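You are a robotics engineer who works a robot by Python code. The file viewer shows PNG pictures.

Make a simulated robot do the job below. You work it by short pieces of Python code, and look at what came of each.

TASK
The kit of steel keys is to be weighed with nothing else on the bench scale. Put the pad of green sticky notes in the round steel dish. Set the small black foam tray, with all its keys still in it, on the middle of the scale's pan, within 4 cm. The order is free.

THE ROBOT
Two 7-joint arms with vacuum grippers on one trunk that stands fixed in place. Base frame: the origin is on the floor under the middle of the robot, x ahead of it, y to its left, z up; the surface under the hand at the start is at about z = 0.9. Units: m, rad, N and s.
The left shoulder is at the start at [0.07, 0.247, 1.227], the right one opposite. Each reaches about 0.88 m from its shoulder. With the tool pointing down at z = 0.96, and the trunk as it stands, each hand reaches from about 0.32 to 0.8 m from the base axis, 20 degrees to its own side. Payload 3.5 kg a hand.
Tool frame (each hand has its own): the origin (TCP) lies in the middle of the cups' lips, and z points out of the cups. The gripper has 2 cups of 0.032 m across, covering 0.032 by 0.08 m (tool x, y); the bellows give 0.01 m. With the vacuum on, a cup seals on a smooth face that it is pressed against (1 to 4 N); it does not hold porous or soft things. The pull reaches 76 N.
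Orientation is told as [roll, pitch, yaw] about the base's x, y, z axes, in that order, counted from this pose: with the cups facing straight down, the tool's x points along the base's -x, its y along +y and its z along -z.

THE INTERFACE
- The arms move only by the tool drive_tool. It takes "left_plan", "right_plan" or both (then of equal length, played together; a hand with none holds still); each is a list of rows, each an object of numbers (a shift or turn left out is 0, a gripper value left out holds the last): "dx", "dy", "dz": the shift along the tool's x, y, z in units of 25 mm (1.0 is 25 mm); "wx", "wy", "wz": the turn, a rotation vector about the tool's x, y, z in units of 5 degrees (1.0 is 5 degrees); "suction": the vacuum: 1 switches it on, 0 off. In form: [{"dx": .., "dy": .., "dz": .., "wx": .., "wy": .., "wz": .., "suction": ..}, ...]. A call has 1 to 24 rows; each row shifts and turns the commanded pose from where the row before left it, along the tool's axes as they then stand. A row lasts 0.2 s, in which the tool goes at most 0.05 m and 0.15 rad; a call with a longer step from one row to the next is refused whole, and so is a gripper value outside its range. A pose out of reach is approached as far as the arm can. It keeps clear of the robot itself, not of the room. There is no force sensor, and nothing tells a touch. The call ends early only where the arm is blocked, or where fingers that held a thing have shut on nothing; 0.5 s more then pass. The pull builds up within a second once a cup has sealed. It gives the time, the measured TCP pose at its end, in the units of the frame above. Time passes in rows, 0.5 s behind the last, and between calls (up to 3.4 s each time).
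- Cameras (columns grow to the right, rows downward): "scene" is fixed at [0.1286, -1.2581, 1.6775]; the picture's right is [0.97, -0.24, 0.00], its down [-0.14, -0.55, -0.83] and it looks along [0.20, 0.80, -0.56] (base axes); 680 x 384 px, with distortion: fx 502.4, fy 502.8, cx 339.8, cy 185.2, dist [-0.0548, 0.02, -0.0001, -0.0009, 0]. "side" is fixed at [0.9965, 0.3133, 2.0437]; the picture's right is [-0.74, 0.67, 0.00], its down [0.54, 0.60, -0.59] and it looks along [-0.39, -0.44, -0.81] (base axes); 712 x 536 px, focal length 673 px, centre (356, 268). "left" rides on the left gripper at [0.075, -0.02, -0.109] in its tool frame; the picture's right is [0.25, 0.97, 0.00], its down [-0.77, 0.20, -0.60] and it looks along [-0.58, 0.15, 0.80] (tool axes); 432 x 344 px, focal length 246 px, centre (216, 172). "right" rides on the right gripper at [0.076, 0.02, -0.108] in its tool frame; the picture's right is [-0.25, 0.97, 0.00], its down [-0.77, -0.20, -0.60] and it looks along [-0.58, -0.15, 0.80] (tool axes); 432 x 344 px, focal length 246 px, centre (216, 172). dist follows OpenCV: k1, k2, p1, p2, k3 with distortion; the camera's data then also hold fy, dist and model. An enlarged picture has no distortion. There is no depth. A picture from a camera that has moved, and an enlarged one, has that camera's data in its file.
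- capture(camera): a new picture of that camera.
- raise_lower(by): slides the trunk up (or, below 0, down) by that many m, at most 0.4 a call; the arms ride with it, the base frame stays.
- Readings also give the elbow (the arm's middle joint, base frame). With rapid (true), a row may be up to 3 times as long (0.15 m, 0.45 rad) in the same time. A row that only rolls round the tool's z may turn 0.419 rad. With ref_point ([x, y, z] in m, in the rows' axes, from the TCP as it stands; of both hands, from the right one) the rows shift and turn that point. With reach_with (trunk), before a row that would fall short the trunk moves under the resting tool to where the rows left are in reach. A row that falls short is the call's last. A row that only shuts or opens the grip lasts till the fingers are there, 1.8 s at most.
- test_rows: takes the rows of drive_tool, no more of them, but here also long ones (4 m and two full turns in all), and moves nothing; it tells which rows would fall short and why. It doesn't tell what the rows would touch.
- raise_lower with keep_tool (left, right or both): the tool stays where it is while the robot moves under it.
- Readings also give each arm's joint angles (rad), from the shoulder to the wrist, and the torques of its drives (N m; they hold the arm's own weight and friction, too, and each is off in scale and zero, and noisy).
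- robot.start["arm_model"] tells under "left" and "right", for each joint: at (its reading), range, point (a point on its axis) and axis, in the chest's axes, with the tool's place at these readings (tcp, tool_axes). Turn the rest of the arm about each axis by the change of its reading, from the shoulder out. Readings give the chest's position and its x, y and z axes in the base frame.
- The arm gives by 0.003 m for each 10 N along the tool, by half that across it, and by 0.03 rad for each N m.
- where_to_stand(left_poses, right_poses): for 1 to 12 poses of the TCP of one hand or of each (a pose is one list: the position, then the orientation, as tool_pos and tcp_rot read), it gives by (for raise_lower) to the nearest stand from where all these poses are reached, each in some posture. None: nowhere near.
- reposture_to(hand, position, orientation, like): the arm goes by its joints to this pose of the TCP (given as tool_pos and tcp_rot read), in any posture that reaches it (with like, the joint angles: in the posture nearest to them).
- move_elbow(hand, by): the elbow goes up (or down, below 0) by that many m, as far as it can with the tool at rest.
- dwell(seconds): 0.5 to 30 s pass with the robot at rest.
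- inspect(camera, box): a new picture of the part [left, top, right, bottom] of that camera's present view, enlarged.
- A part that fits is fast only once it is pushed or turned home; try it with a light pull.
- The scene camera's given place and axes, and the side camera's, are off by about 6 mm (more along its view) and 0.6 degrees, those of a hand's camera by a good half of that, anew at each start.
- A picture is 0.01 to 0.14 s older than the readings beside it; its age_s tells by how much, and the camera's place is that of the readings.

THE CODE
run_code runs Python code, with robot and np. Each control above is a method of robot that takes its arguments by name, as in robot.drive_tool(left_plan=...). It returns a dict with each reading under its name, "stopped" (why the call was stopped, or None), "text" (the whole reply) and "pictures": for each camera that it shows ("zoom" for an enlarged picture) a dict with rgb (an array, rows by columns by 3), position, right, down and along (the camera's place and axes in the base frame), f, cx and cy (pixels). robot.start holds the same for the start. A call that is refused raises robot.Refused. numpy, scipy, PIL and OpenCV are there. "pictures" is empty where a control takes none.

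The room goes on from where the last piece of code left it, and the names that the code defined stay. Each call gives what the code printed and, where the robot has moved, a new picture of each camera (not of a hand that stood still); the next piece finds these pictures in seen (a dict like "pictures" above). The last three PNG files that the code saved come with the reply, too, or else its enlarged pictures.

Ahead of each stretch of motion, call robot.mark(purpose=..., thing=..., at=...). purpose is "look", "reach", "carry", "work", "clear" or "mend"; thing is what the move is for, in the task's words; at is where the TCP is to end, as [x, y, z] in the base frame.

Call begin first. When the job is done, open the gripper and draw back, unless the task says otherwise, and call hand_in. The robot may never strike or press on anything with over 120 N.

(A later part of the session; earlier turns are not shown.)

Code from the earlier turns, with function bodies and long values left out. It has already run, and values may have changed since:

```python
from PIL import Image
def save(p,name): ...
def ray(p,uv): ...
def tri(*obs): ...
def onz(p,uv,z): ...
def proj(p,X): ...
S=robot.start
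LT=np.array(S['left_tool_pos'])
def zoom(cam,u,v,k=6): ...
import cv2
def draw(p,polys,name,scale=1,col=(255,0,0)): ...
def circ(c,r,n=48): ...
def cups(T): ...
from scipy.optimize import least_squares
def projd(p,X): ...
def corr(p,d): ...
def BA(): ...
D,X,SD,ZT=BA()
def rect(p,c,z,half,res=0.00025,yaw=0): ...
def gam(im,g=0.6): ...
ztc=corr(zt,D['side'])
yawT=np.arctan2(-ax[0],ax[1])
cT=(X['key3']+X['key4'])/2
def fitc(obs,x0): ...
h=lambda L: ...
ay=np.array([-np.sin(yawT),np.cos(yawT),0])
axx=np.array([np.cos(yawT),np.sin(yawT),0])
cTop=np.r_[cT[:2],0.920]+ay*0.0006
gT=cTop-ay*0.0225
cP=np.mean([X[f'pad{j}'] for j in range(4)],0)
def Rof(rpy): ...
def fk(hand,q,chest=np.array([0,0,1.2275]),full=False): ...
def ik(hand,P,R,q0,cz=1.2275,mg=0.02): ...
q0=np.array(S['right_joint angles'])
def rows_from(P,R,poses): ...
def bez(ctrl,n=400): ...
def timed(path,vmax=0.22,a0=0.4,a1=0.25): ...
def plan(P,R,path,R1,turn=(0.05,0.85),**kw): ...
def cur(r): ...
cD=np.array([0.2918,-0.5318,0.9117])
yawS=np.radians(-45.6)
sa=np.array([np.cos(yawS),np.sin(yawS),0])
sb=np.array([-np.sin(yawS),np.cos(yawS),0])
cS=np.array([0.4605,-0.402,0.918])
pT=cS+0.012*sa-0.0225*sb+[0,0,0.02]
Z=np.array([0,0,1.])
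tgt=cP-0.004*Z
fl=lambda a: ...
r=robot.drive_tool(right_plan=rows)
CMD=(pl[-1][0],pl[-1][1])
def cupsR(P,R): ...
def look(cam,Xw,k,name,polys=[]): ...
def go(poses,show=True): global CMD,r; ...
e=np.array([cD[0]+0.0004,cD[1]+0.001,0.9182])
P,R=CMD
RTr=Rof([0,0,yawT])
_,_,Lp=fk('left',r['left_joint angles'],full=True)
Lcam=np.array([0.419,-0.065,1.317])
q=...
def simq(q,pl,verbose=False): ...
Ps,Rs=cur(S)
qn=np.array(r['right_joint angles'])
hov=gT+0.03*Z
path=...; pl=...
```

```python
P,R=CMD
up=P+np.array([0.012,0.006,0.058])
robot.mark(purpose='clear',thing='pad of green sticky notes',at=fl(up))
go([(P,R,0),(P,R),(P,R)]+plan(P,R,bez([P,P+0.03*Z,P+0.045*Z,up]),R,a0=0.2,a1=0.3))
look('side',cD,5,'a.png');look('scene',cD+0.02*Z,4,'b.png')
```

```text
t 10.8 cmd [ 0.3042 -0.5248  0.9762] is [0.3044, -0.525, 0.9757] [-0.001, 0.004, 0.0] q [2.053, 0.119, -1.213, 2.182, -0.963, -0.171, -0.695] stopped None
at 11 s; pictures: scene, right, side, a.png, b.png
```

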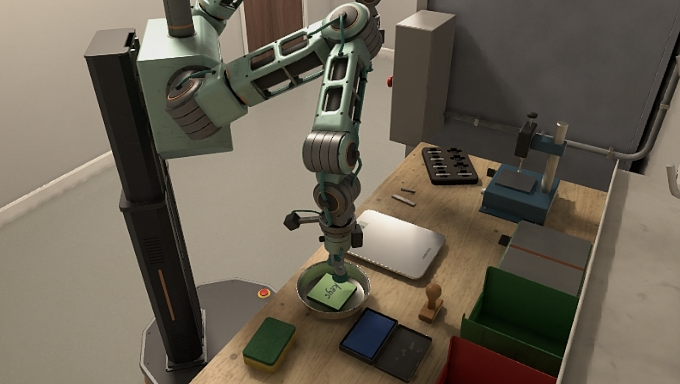

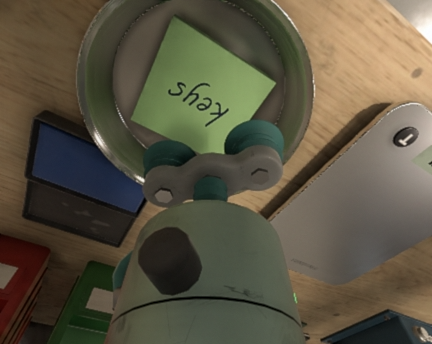

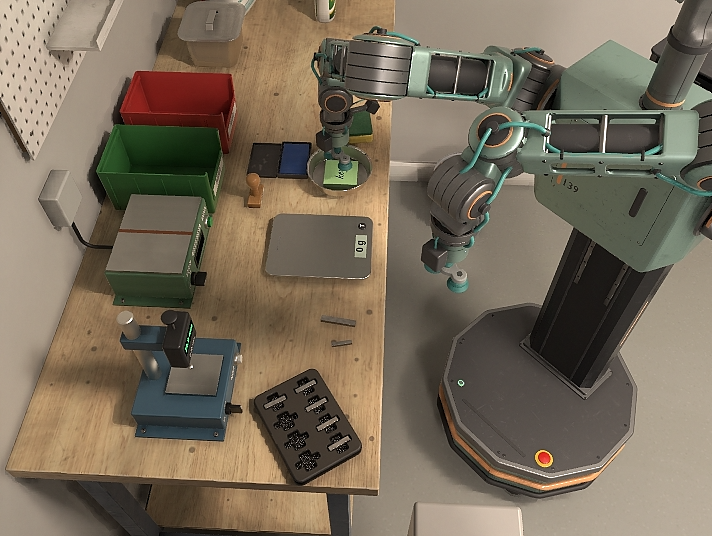

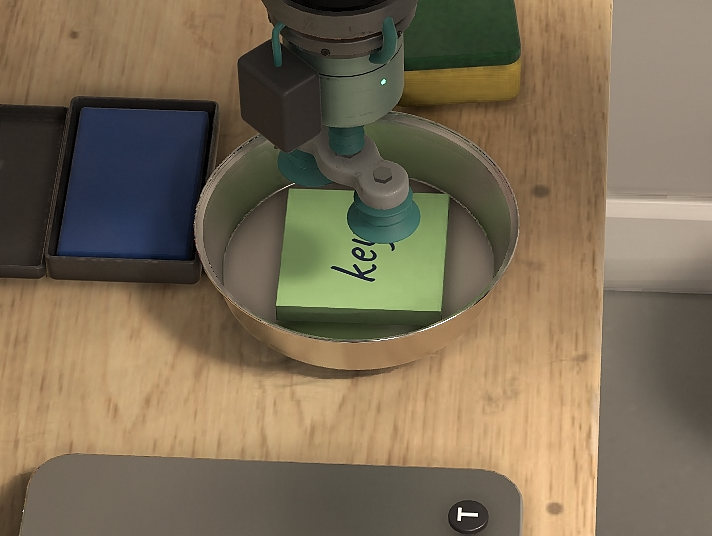

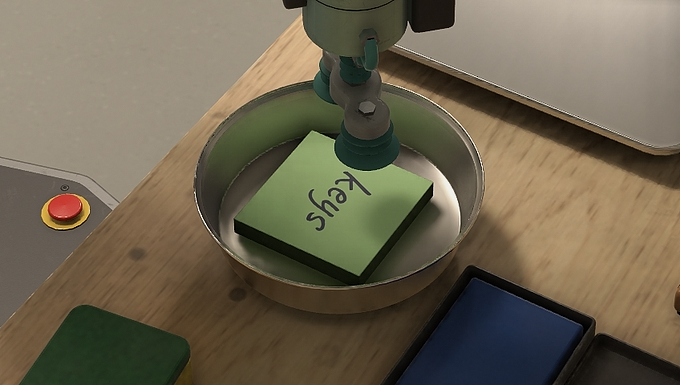

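```python
P,R=CMD
hov=gT+0.018*Z
path=bez([P,[.47,-.45,1.0],[.65,-.28,.98],hov+0.045*Z,hov])
pl=plan(P,R,path,RTr,turn=(0.1,0.85),vmax=0.23,a0=0.35,a1=0.18)
print(simq(np.array(r['right_joint angles']),pl,True))
t=robot.test_rows(right_plan=rows_from(P,R,pl))['text'];print(t)
if t.startswith('every'):
    robot.mark(purpose='reach',thing='small black foam tray',at=fl(gT-0.005*Z))
    go(pl);print(r['text'])
    Pm,Rm=cur(r)
    t1=look('side',cTop+0.01*Z,4.5,'a.png',cupsR(Pm,Rm));t2=look('scene',cTop+0.01*Z,6,'b.png',cupsR(Pm,Rm))
    h4=corr(robot.inspect(camera='right',box=[90,20,370,243])['pictures']['zoom'],D['right']);draw(h4,cupsR(Pm,Rm)+cupsR(np.r_[Pm[:2],.92],Rm),'c.png',2)
```

```text
[ 0.3123 -0.521   0.9773] [ 2.06  0.1  -1.2   2.17 -0.96 -0.18 -0.67] [0.2537 0.2808 0.2878 0.3346]
[ 0.3323 -0.5112  0.9798] [ 2.07  0.06 -1.17  2.15 -0.95 -0.2  -0.6 ] [0.2417 0.2653 0.2735 0.3255]
[ 0.3635 -0.494   0.9828] [ 2.09  0.   -1.1   2.11 -0.92 -0.23 -0.49] [0.225  0.2434 0.2539 0.3139]
[ 0.4016 -0.4704  0.9853] [ 2.1  -0.07 -1.04  2.05 -0.91 -0.26 -0.35] [0.202  0.2176 0.2299 0.2956]
[ 0.4387 -0.4446  0.9867] [ 2.1  -0.13 -0.98  1.98 -0.9  -0.3  -0.2 ] [0.182  0.1964 0.2105 0.2807]
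[ 0.4745 -0.4172  0.9872] [ 2.12 -0.16 -0.89  1.9  -0.87 -0.34 -0.05] [0.1703 0.1821 0.1989 0.2737]
[ 0.5093 -0.3884  0.9871] [ 2.12 -0.19 -0.82  1.81 -0.84 -0.39  0.1 ] [0.1603 0.1715 0.1899 0.2647]
[ 0.5429 -0.3583  0.9863] [ 2.12 -0.22 -0.75  1.71 -0.82 -0.44  0.24] [0.1498 0.1636 0.1818 0.2512]
[ 0.5754 -0.3271  0.985 ] [ 2.1  -0.23 -0.68  1.6  -0.8  -0.5   0.38] [0.1412 0.1597 0.1761 0.2365]
[ 0.6069 -0.2947  0.9831] [ 2.08 -0.23 -0.61  1.47 -0.78 -0.57  0.51] [0.1339 0.1597 0.1726 0.221 ]
[ 0.6371 -0.2614  0.9804] [ 2.04 -0.23 -0.55  1.32 -0.76 -0.65  0.64] [0.1268 0.1639 0.171  0.2046]
[ 0.6658 -0.2274  0.9768] [ 1.98 -0.22 -0.48  1.15 -0.74 -0.74  0.74] [0.1224 0.1742 0.1732 0.1885]
[ 0.6897 -0.1971  0.9723] [ 1.92 -0.2  -0.4   0.98 -0.7  -0.84  0.81] [0.1235 0.19   0.1808 0.175 ]
[ 0.7083 -0.1717  0.9668] [ 1.85 -0.18 -0.33  0.81 -0.65 -0.95  0.84] [0.1296 0.2097 0.1931 0.1633]
[ 0.7219 -0.1519  0.9599] [ 1.77 -0.16 -0.26  0.65 -0.59 -1.05  0.85] [0.1397 0.2314 0.2087 0.1537]
[ 0.7304 -0.1387  0.9512] [ 1.7  -0.16 -0.2   0.52 -0.52 -1.13  0.82] [0.1519 0.2521 0.2251 0.147 ]
[ 0.7337 -0.1333  0.9422] [ 1.65 -0.15 -0.17  0.44 -0.48 -1.16  0.79] [0.1613 0.266  0.2369 0.1445]
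[ 0.734  -0.1328  0.938 ] [ 1.63 -0.15 -0.17  0.43 -0.47 -1.17  0.79] [0.1642 0.2699 0.2406 0.1445]
(array([ 1.6336, -0.1541, -0.1683,  0.4259, -0.4687, -1.1686,  0.7877]), array([0.1224, 0.1597, 0.171 , 0.1445]))
every row is in reach
t 14.7 cmd [ 0.734  -0.1328  0.938 ] is [0.732, -0.1328, 0.9384] [-0.002, 0.004, -0.21] q [1.63, -0.154, -0.185, 0.415, -0.518, -1.171, 0.833] stopped None
clock: 14.7
left_tool_pos: [0.493, -0.0444, 1.2071]
left_tcp_rot: [0.0, 0.0, -0.001]
left_joint angles: [2.506, -0.141, 0.958, 1.445, 0.906, -1.005, 0.072]
left_joint torques: [14.02, 6.53, 3.09, -8.73, 0.18, -0.19, 0.01]
left_elbow: [0.2922, 0.1701, 1.4997]
right_tool_pos: [0.732, -0.1328, 0.9384]
right_tcp_rot: [-0.002, 0.004, -0.21]
right_joint angles: [1.63, -0.154, -0.185, 0.415, -0.518, -1.171, 0.833]
right_joint torques: [28.92, -0.21, -1.19, -7.31, 0.16, 0.03, 0.17]
right_elbow: [0.4224, -0.1961, 1.2166]
right joints allow a turn about the tool's z of: [3.142, -3.84]
trunk travel left (down, up): [-0.723, 0.117]
chest position: [0.0005, -0.0002, 1.2266]
chest axes: [[1.0, 0.0, -0.0002], [0.0, 1.0, 0.0001], [0.0002, -0.0001, 1.0]]
at 15 s; pictures: scene, right, side, a.png, b.png, c.png
```

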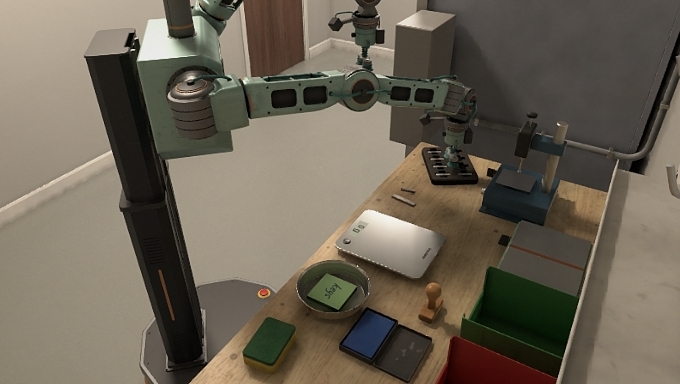

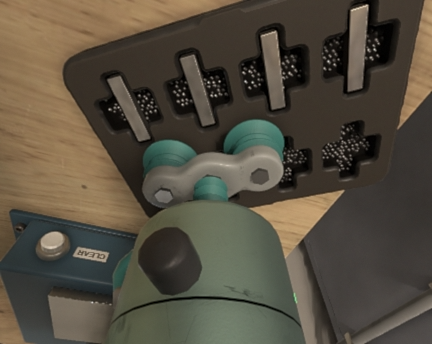

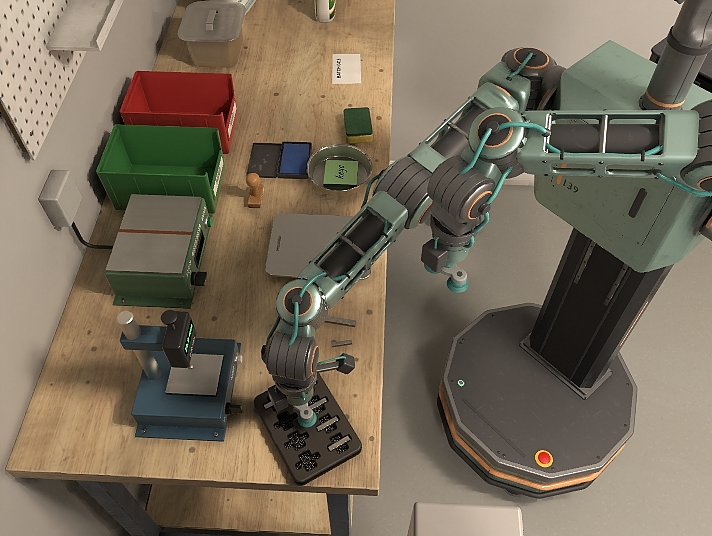

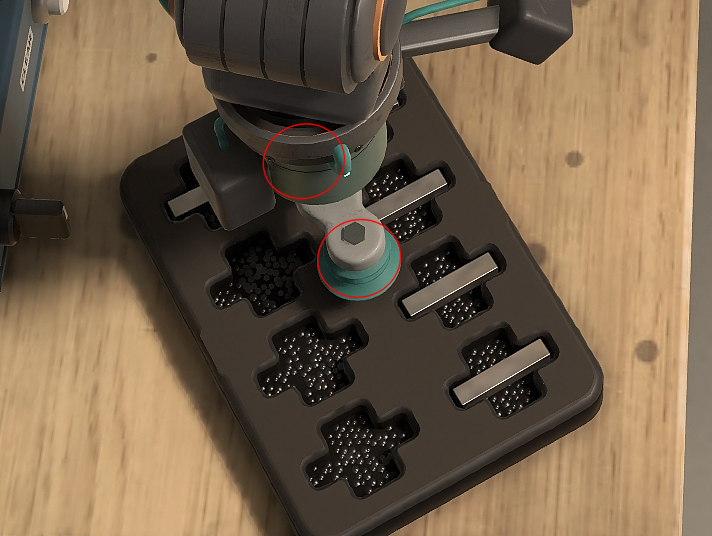

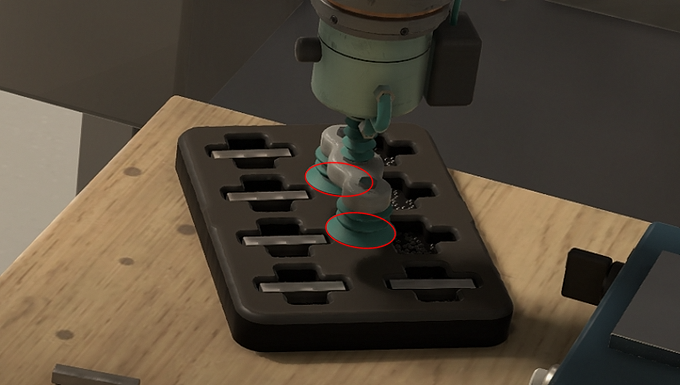

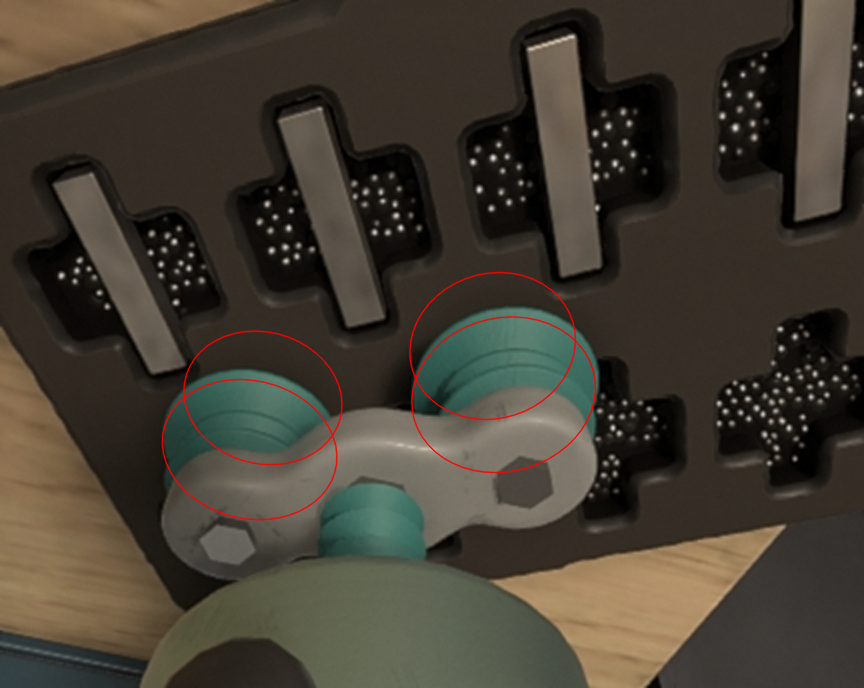

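```python
kc={0:[(52,182),(91,171),(185,366),(149,375)],1:[(277,117),(323,106),(386,320),(345,328)],2:[(526,46),(577,34),(602,270),(559,278)]}
ob=[];im=[]
for j,c in kc.items():
    cen=np.r_[cT[:2],0.9183]+axx*(-0.031)+ay*(-0.063+0.042*j)
    for (a,b),uv in zip([(-1,-1),(-1,1),(1,1),(1,-1)],c): ob.append(cen+a*.02*axx+b*.004*ay);im.append(np.array(uv)/2)
cen=np.r_[cT[:2],0.9183]+axx*(-0.031)+ay*0.063
for (a,b),uv in zip([(1,1),(1,-1)],[(841,213),(794,223)]): ob.append(cen+a*.02*axx+b*.004*ay);im.append(np.array(uv)/2)
s=least_squares(lambda d:np.r_[np.ravel([proj(corr(h4,d),o)-u for o,u in zip(ob,im)])/.5,d[3:]/.004],np.zeros(6),x_scale=.01);print(s.x,np.abs(s.fun).max())
h4c=corr(h4,s.x)
rim={-1:[(162,430),(180,391),(232,369),(285,381),(327,416)],1:[(413,385),(440,331),(510,307),(570,325),(598,372)]}
s2=least_squares(lambda x:[np.linalg.norm(onz(h4c,(u/2,v/2),x[2])-(x+k*.024*ay))-.0163 for k in rim for u,v in rim[k]],hov);print('TCP by hand cam',s2.x,np.abs(s2.fun).max())
for z in (0.937,0.938,0.939):
    print(z,'side',onz(t1,(359.3,260.7),z)-0.024*ay,'scene',onz(t2,(361.5,231),z)+0.024*ay)
print('goal',gT)
a=gam(rect(h4c,cT,0.920,0.11,yaw=yawT));b=gam(rect(ztc,cT,0.920,0.11,yaw=yawT))
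m=((a.astype(int)+b)//2).astype(np.uint8)
for k in(-1,1):
    c=gT+k*.024*ay-cT;cv2.circle(m,(int(round(440+c@axx/.00025)),int(round(440-c@ay/.00025))),64,(255,0,0),1,cv2.LINE_AA)
Image.fromarray(m).save('a.png')
```

```text
[ 0.0019  0.0016  0.0005  0.001  -0.0053 -0.0026] 2.176878026196448
TCP by hand cam [ 0.7322 -0.1316  0.9388] 0.00036124314573988264
0.937 side [ 0.7324 -0.1325  0.937 ] scene [ 0.7333 -0.1314  0.937 ]
0.938 side [ 0.7326 -0.1321  0.938 ] scene [ 0.7325 -0.1328  0.938 ]
0.939 side [ 0.7328 -0.1317  0.939 ] scene [ 0.7317 -0.1343  0.939 ]
goal [ 0.734  -0.1328  0.92  ]
at 15 s; pictures: a.png
```

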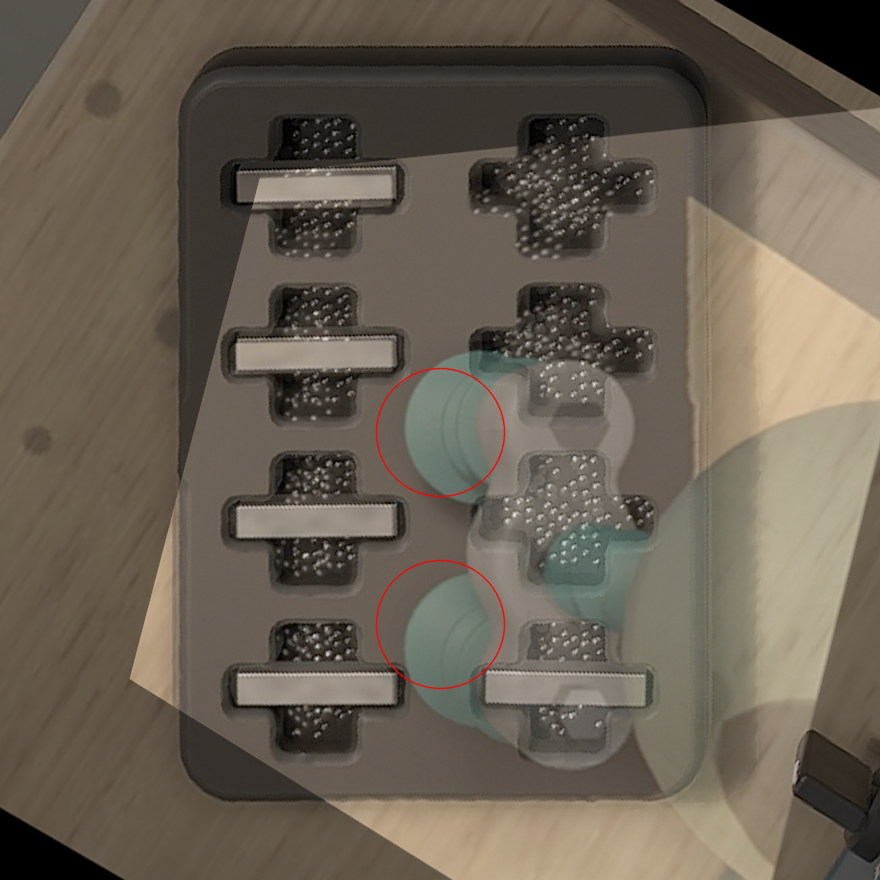

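```python
P,R=CMD
e=np.array([P[0]+0.0014,P[1]-0.0002,0.915])
pl=plan(P,R,bez([P,np.r_[e[:2],0.932],np.r_[e[:2],0.926],e]),R,a0=0.2,a1=0.08)
pl[-1]=(*pl[-1],1)
go(pl+[(e,R),(e,R),(e,R)]);print(r['right_joint torques'])
Pm,Rm=cur(r)
t1=look('side',cTop+0.01*Z,4.5,'a.png');t2=look('scene',cTop+0.01*Z,6,'b.png')
h5=corr(robot.inspect(camera='right',box=[90,20,370,243])['pictures']['zoom'],D['right']);h5['rgb']=gam(h5['rgb']);draw(h5,[],'c.png',2)
```

```text
t 16.4 cmd [ 0.7354 -0.133   0.915 ] is [0.7358, -0.1308, 0.9162] [-0.001, 0.006, -0.209] q [1.538, -0.145, -0.136, 0.293, -0.401, -1.225, 0.737] stopped None
[-18.18, 0.4, -1.94, 12.09, 0.36, 0.09, 0.14]
at 16 s; pictures: scene, right, side, a.png, b.png, c.png
```

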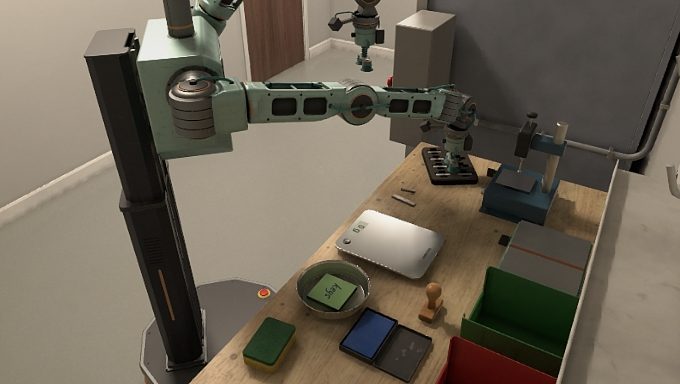

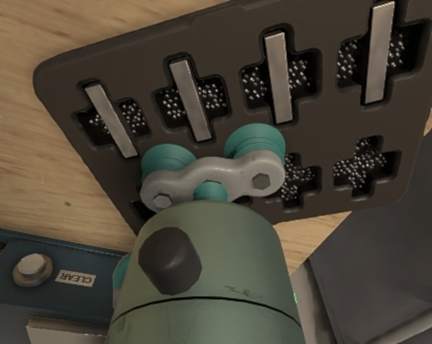

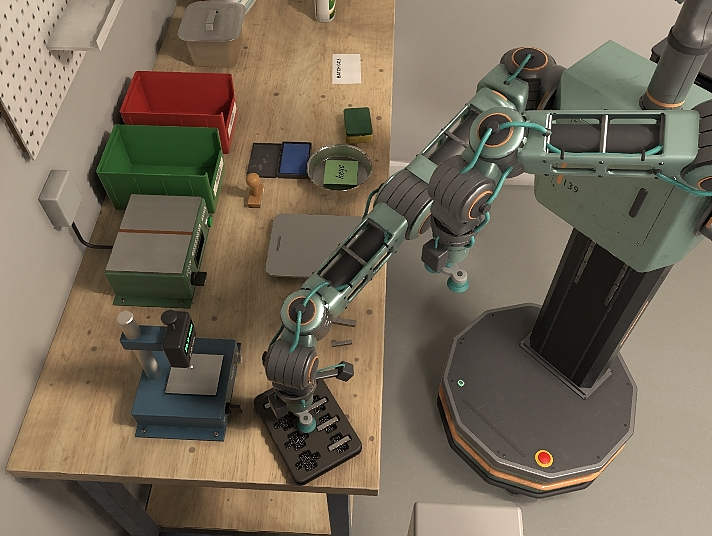

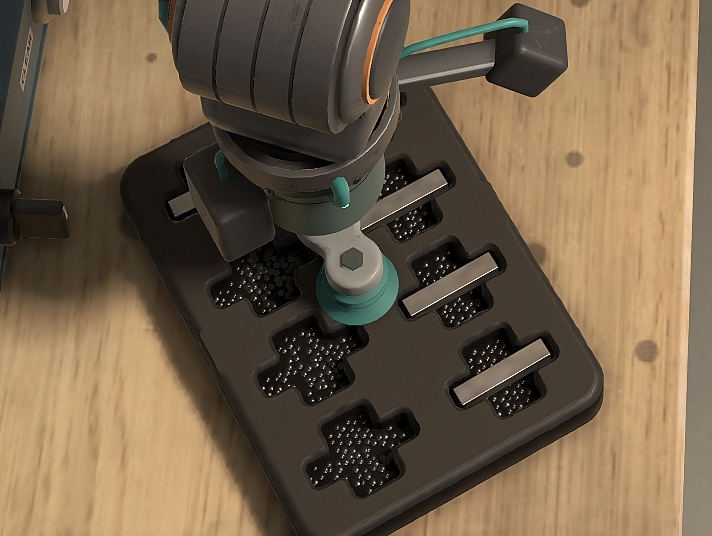

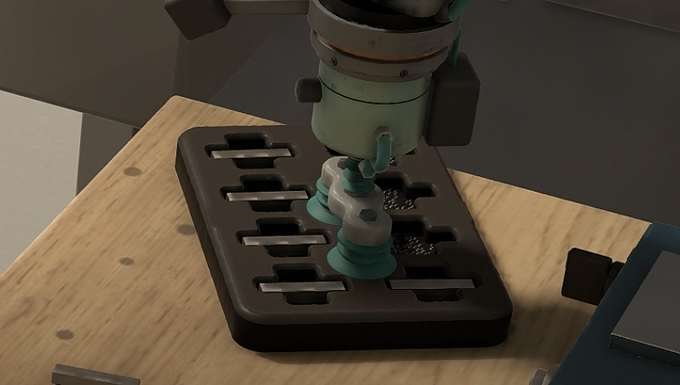

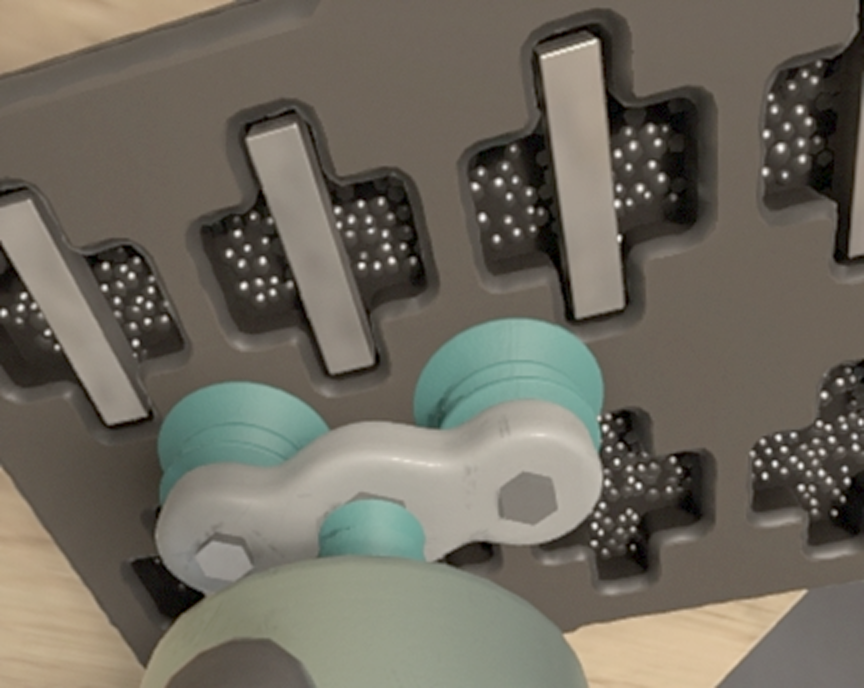

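```python
P,R=CMD
up=P+np.array([-0.006,-0.003,0.04])
robot.mark(purpose='carry',thing='small black foam tray',at=fl(pT-0.004*Z))
go(plan(P,R,bez([P,P+0.02*Z,P+0.03*Z,up]),R,a0=0.07,a1=0.15))
t1=look('side',cTop+0.02*Z,4,'a.png');t2=look('scene',cTop+0.02*Z,6,'b.png')
h6=corr(robot.inspect(camera='right',box=[90,20,370,243])['pictures']['zoom'],D['right']);h6['rgb']=gam(h6['rgb']);draw(h6,[],'c.png',2)
```

```text
t 18.3 cmd [ 0.7294 -0.136   0.955 ] is [0.7293, -0.1348, 0.9552] [-0.002, 0.006, -0.209] q [1.677, -0.152, -0.216, 0.463, -0.606, -1.155, 0.899] stopped None
at 18 s; pictures: scene, right, side, a.png, b.png, c.png
```

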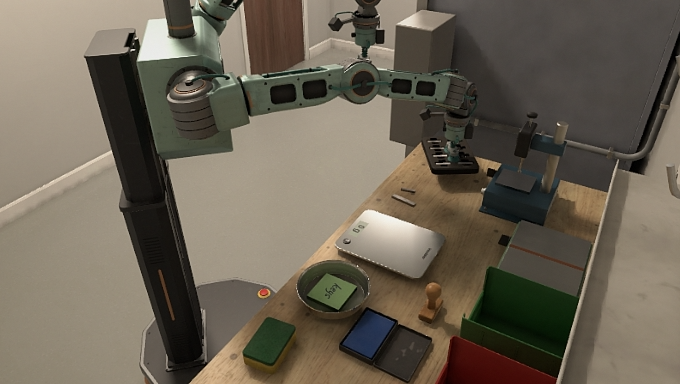

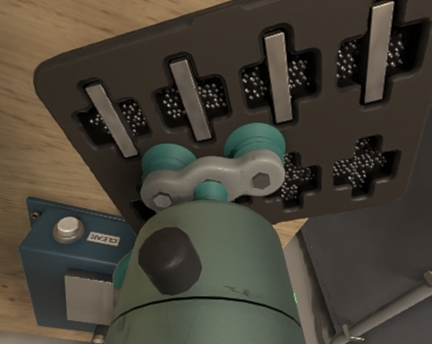

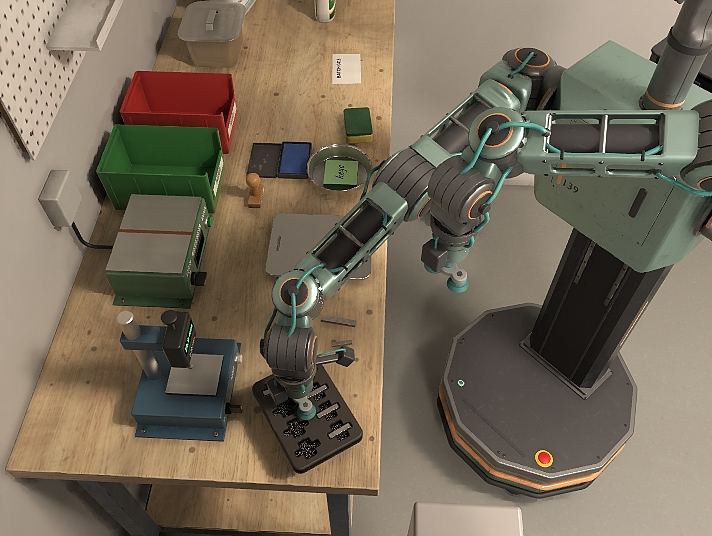

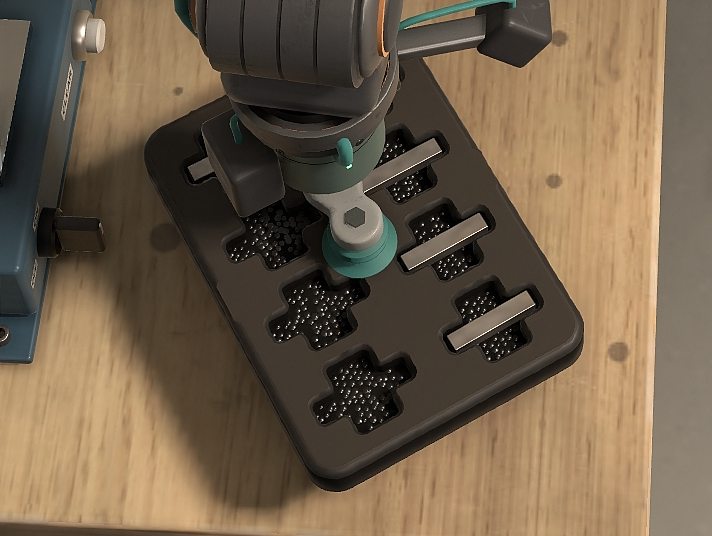

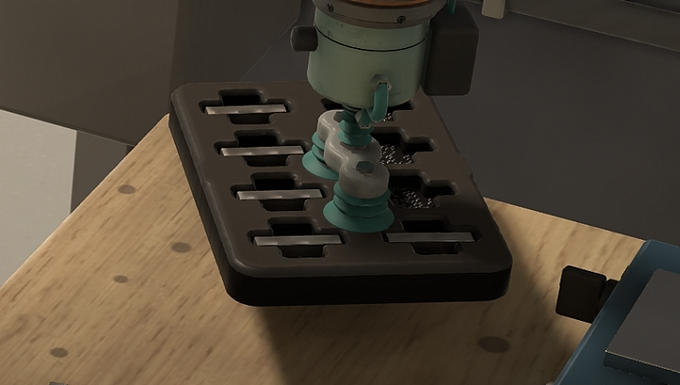

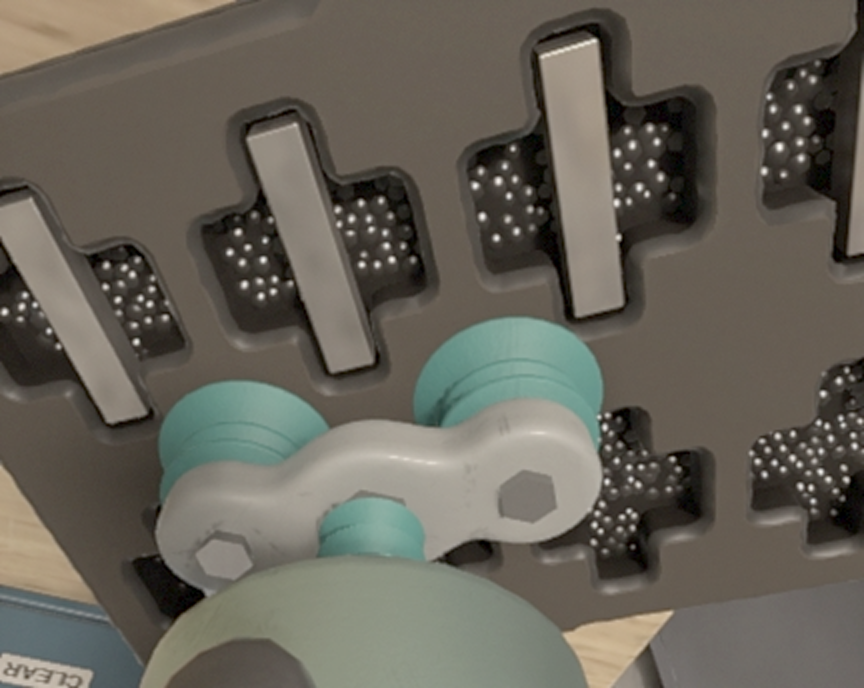

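```python
P,R=CMD
RS=Rof([0,0,yawS])
e=np.r_[(cS+0.012*sa-0.022*sb)[:2],0.9335]
path=bez([P,P+np.array([-0.025,-0.025,0.045]),[.645,-.27,.995],[.55,-.37,.985],e+0.055*Z,e+0.035*Z,e])
pl=plan(P,R,path,RS,turn=(0.05,0.8),vmax=0.16,a0=0.15,a1=0.07)
print(len(pl),simq(np.array(r['right_joint angles']),pl))
n=np.array([-0.713,0.701,0])
for p,Rr in pl:
    cs=[p+Rr@np.array([a*.065,.022+b*.09,.015]) for a in(-1,1) for b in(-1,1)]
    print(p,'bottom',round(p[2]-.015,3),'gap to gauge front',round(min((c-[.742,-.314,0])@n for c in cs),3))
print(robot.test_rows(right_plan=rows_from(P,R,pl))['text'])
```

```text
22 (array([ 2.0545, -0.0856, -0.8023,  1.936 , -0.7496, -0.2254,  0.6144]), array([0.1147, 0.155 , 0.1656, 0.1516]))
[ 0.7276 -0.1378  0.958 ] bottom 0.943 gap to gauge front 0.042
[ 0.7229 -0.1435  0.9643] bottom 0.949 gap to gauge front 0.042
[ 0.7147 -0.1543  0.9718] bottom 0.957 gap to gauge front 0.04
[ 0.7029 -0.1707  0.9786] bottom 0.964 gap to gauge front 0.037
[ 0.6872 -0.1923  0.9838] bottom 0.969 gap to gauge front 0.034
[ 0.6685 -0.2172  0.9872] bottom 0.972 gap to gauge front 0.032
[ 0.649  -0.2419  0.9889] bottom 0.974 gap to gauge front 0.031
[ 0.6288 -0.2662  0.9895] bottom 0.975 gap to gauge front 0.032
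[ 0.6079 -0.2898  0.9894] bottom 0.974 gap to gauge front 0.034
[ 0.5863 -0.3128  0.9887] bottom 0.974 gap to gauge front 0.038
[ 0.5642 -0.3349  0.9874] bottom 0.972 gap to gauge front 0.042
[ 0.5431 -0.3548  0.9856] bottom 0.971 gap to gauge front 0.047
[ 0.5235 -0.3723  0.9833] bottom 0.968 gap to gauge front 0.049
[ 0.5055 -0.3874  0.9806] bottom 0.966 gap to gauge front 0.05
[ 0.4894 -0.4002  0.977 ] bottom 0.962 gap to gauge front 0.053
[ 0.4754 -0.4108  0.9723] bottom 0.957 gap to gauge front 0.055
[ 0.464  -0.4189  0.9657] bottom 0.951 gap to gauge front 0.058
[ 0.4566 -0.4238  0.9567] bottom 0.942 gap to gauge front 0.059
[ 0.4538 -0.4256  0.9473] bottom 0.932 gap to gauge front 0.06
[ 0.4532 -0.4259  0.94  ] bottom 0.925 gap to gauge front 0.06
[ 0.4532 -0.426   0.9354] bottom 0.92 gap to gauge front 0.06
[ 0.4532 -0.426   0.9335] bottom 0.918 gap to gauge front 0.06
every row is in reach
at 18 s; pictures: scene, side
```

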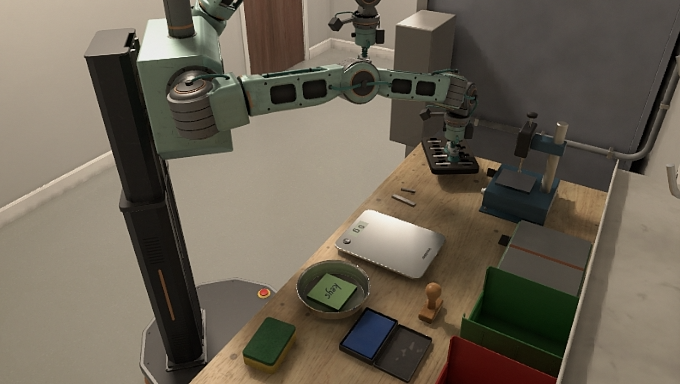

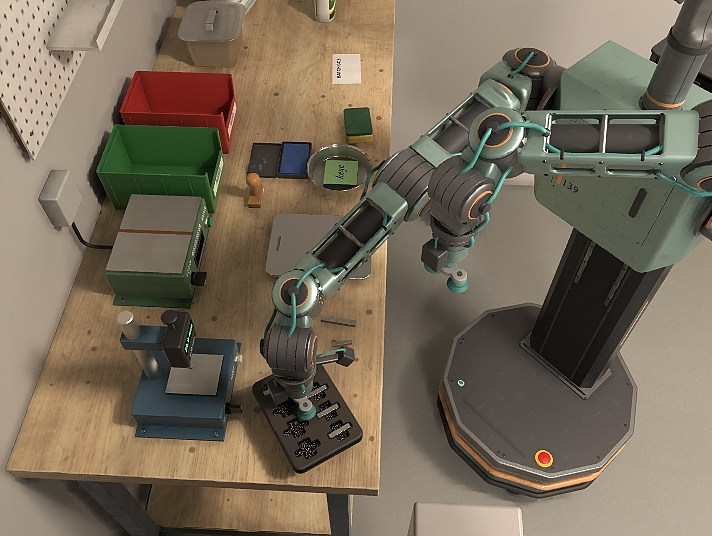

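```python
robot.mark(purpose='carry',thing='small black foam tray',at=fl(e))
go(pl)
look('side',cS,4.2,'a.png');look('scene',cS+0.01*Z,4.2,'b.png')
```

```text
t 22.9 cmd [ 0.4532 -0.426   0.9335] is [0.4527, -0.4244, 0.9351] [0.002, 0.005, -0.797] q [2.061, -0.087, -0.801, 1.941, -0.75, -0.234, 0.616] stopped None
at 23 s; pictures: scene, right, side, a.png, b.png
```

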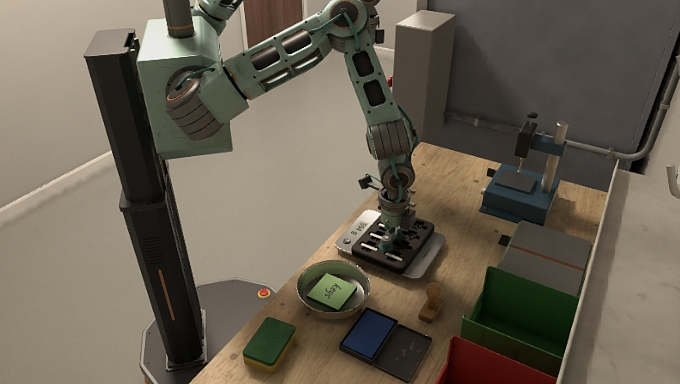

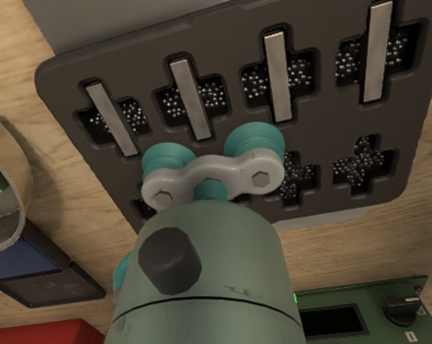

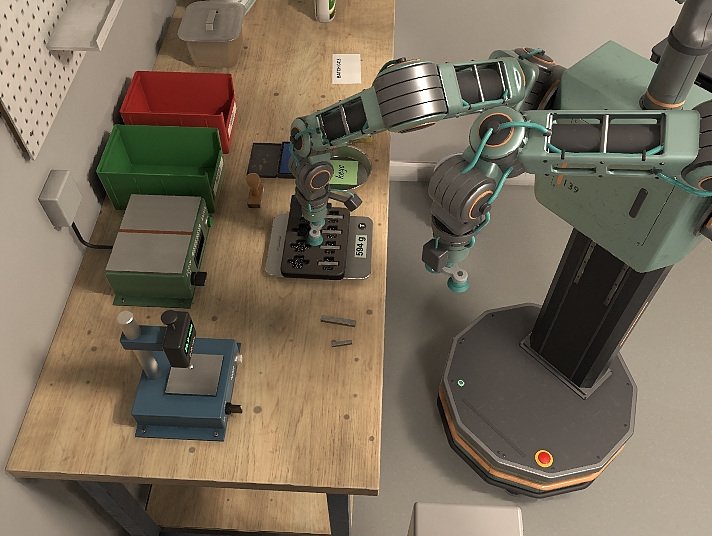

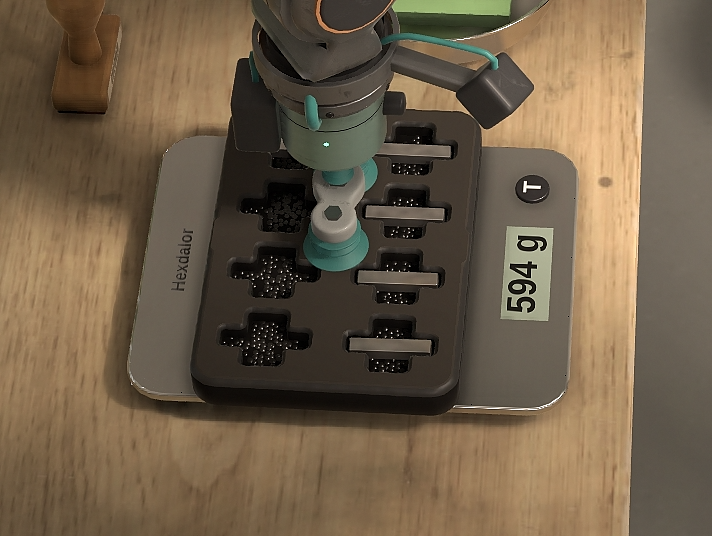

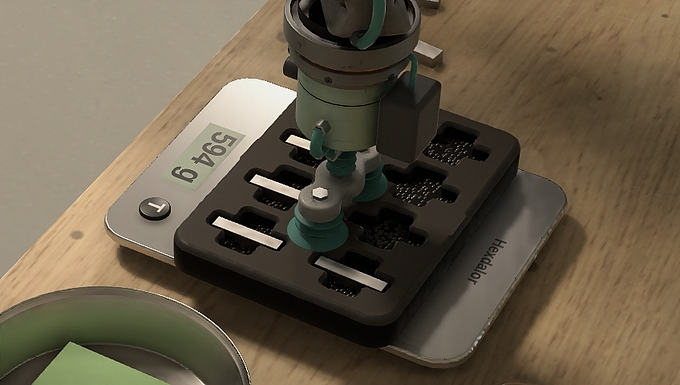

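```python
P,R=CMD
up=P+np.array([-0.02,-0.05,0.16])
pl=[(P,R,0),(P,R),(P,R)]+plan(P,R,bez([P,P+0.06*Z,P+0.1*Z,up]),R,a0=0.15,a1=0.3)
print(simq(np.array(r['right_joint angles']),pl))
t=robot.test_rows(right_plan=rows_from(P,R,pl))['text'];print(t)
if t.startswith('every'):
    robot.mark(purpose='clear',thing='small black foam tray',at=fl(up))
    go(pl)
    f1=look('side',(cS+cD)/2,3,'a.png');f2=look('scene',(cS+cD)/2,3,'b.png')
    c0=cS+0.012*sa
    ims=[gam(rect(f,cS,0.938,0.14,0.0004,yaw=yawS)) for f in (f1,f2)]
    for m in ims: cv2.circle(m,(350,350),100,(255,0,0),1);cv2.drawMarker(m,(350,350),(255,0,0))
    Image.fromarray(np.hstack(ims)).save('c.png')
```

```text
(array([ 2.3549, -0.082 , -1.0407,  1.9363, -0.8709, -0.5793,  0.5166]), array([0.1839, 0.1958, 0.2152, 0.2734]))
every row is in reach
t 26.4 cmd [ 0.4332 -0.476   1.0935] is [0.4323, -0.475, 1.0933] [0.002, 0.003, -0.797] q [2.361, -0.08, -1.033, 1.939, -0.864, -0.585, 0.518] stopped None
at 26 s; pictures: scene, right, side, a.png, b.png, c.png
```

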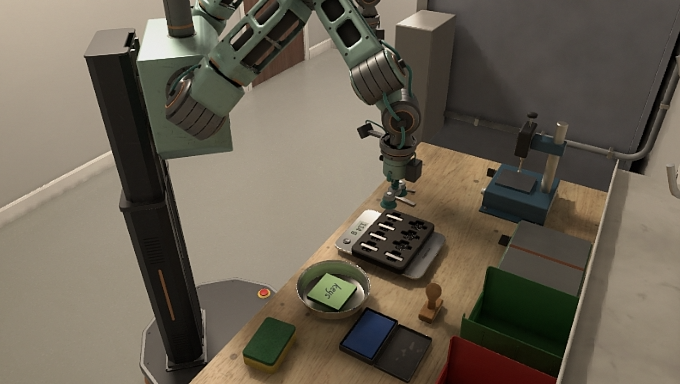

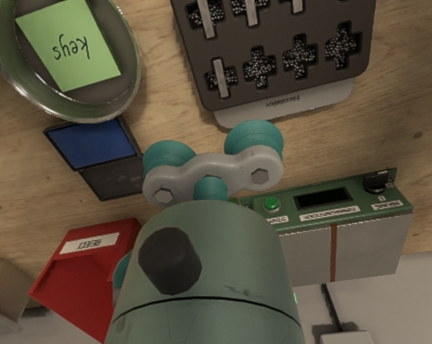

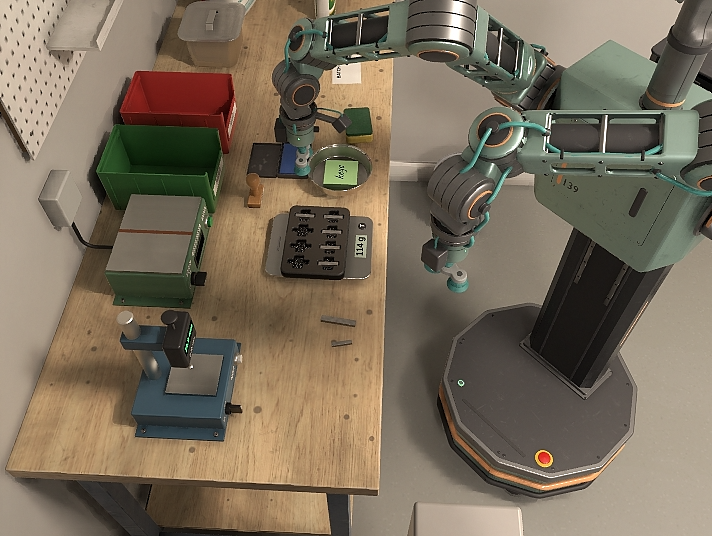

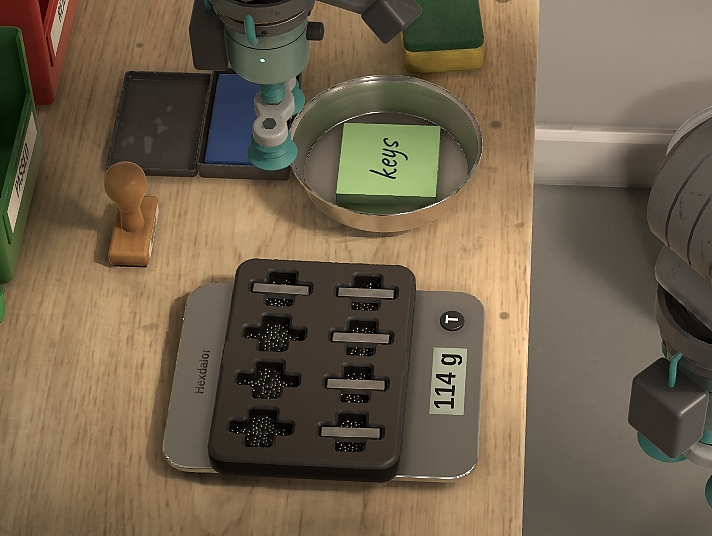

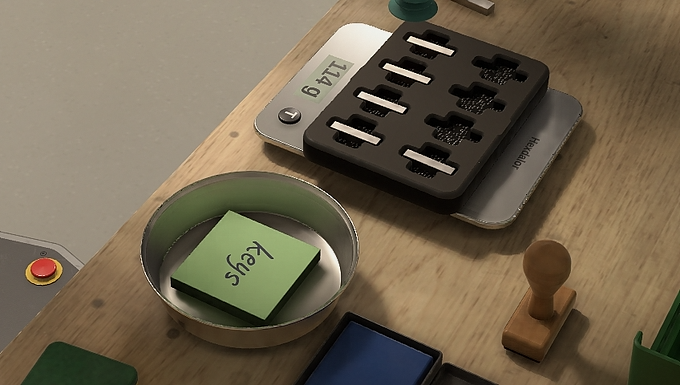

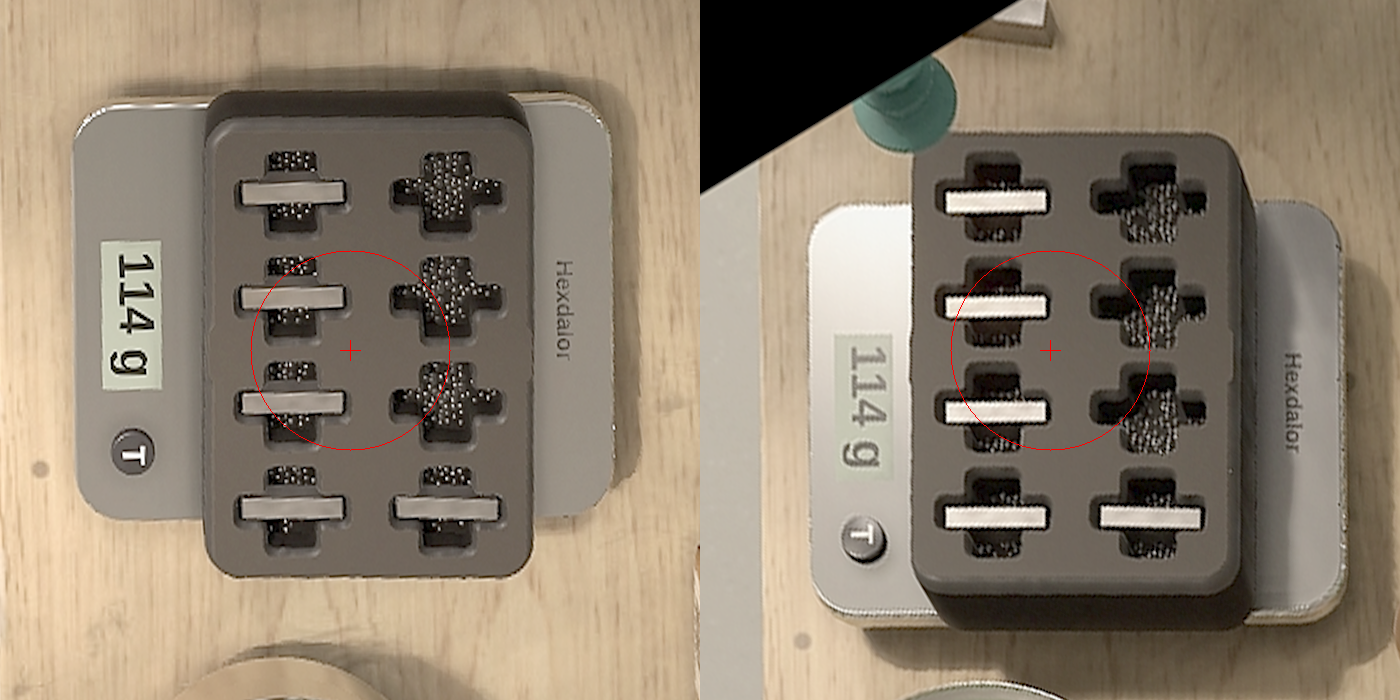

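Request:
hand_in()

```text
Handed in.
```

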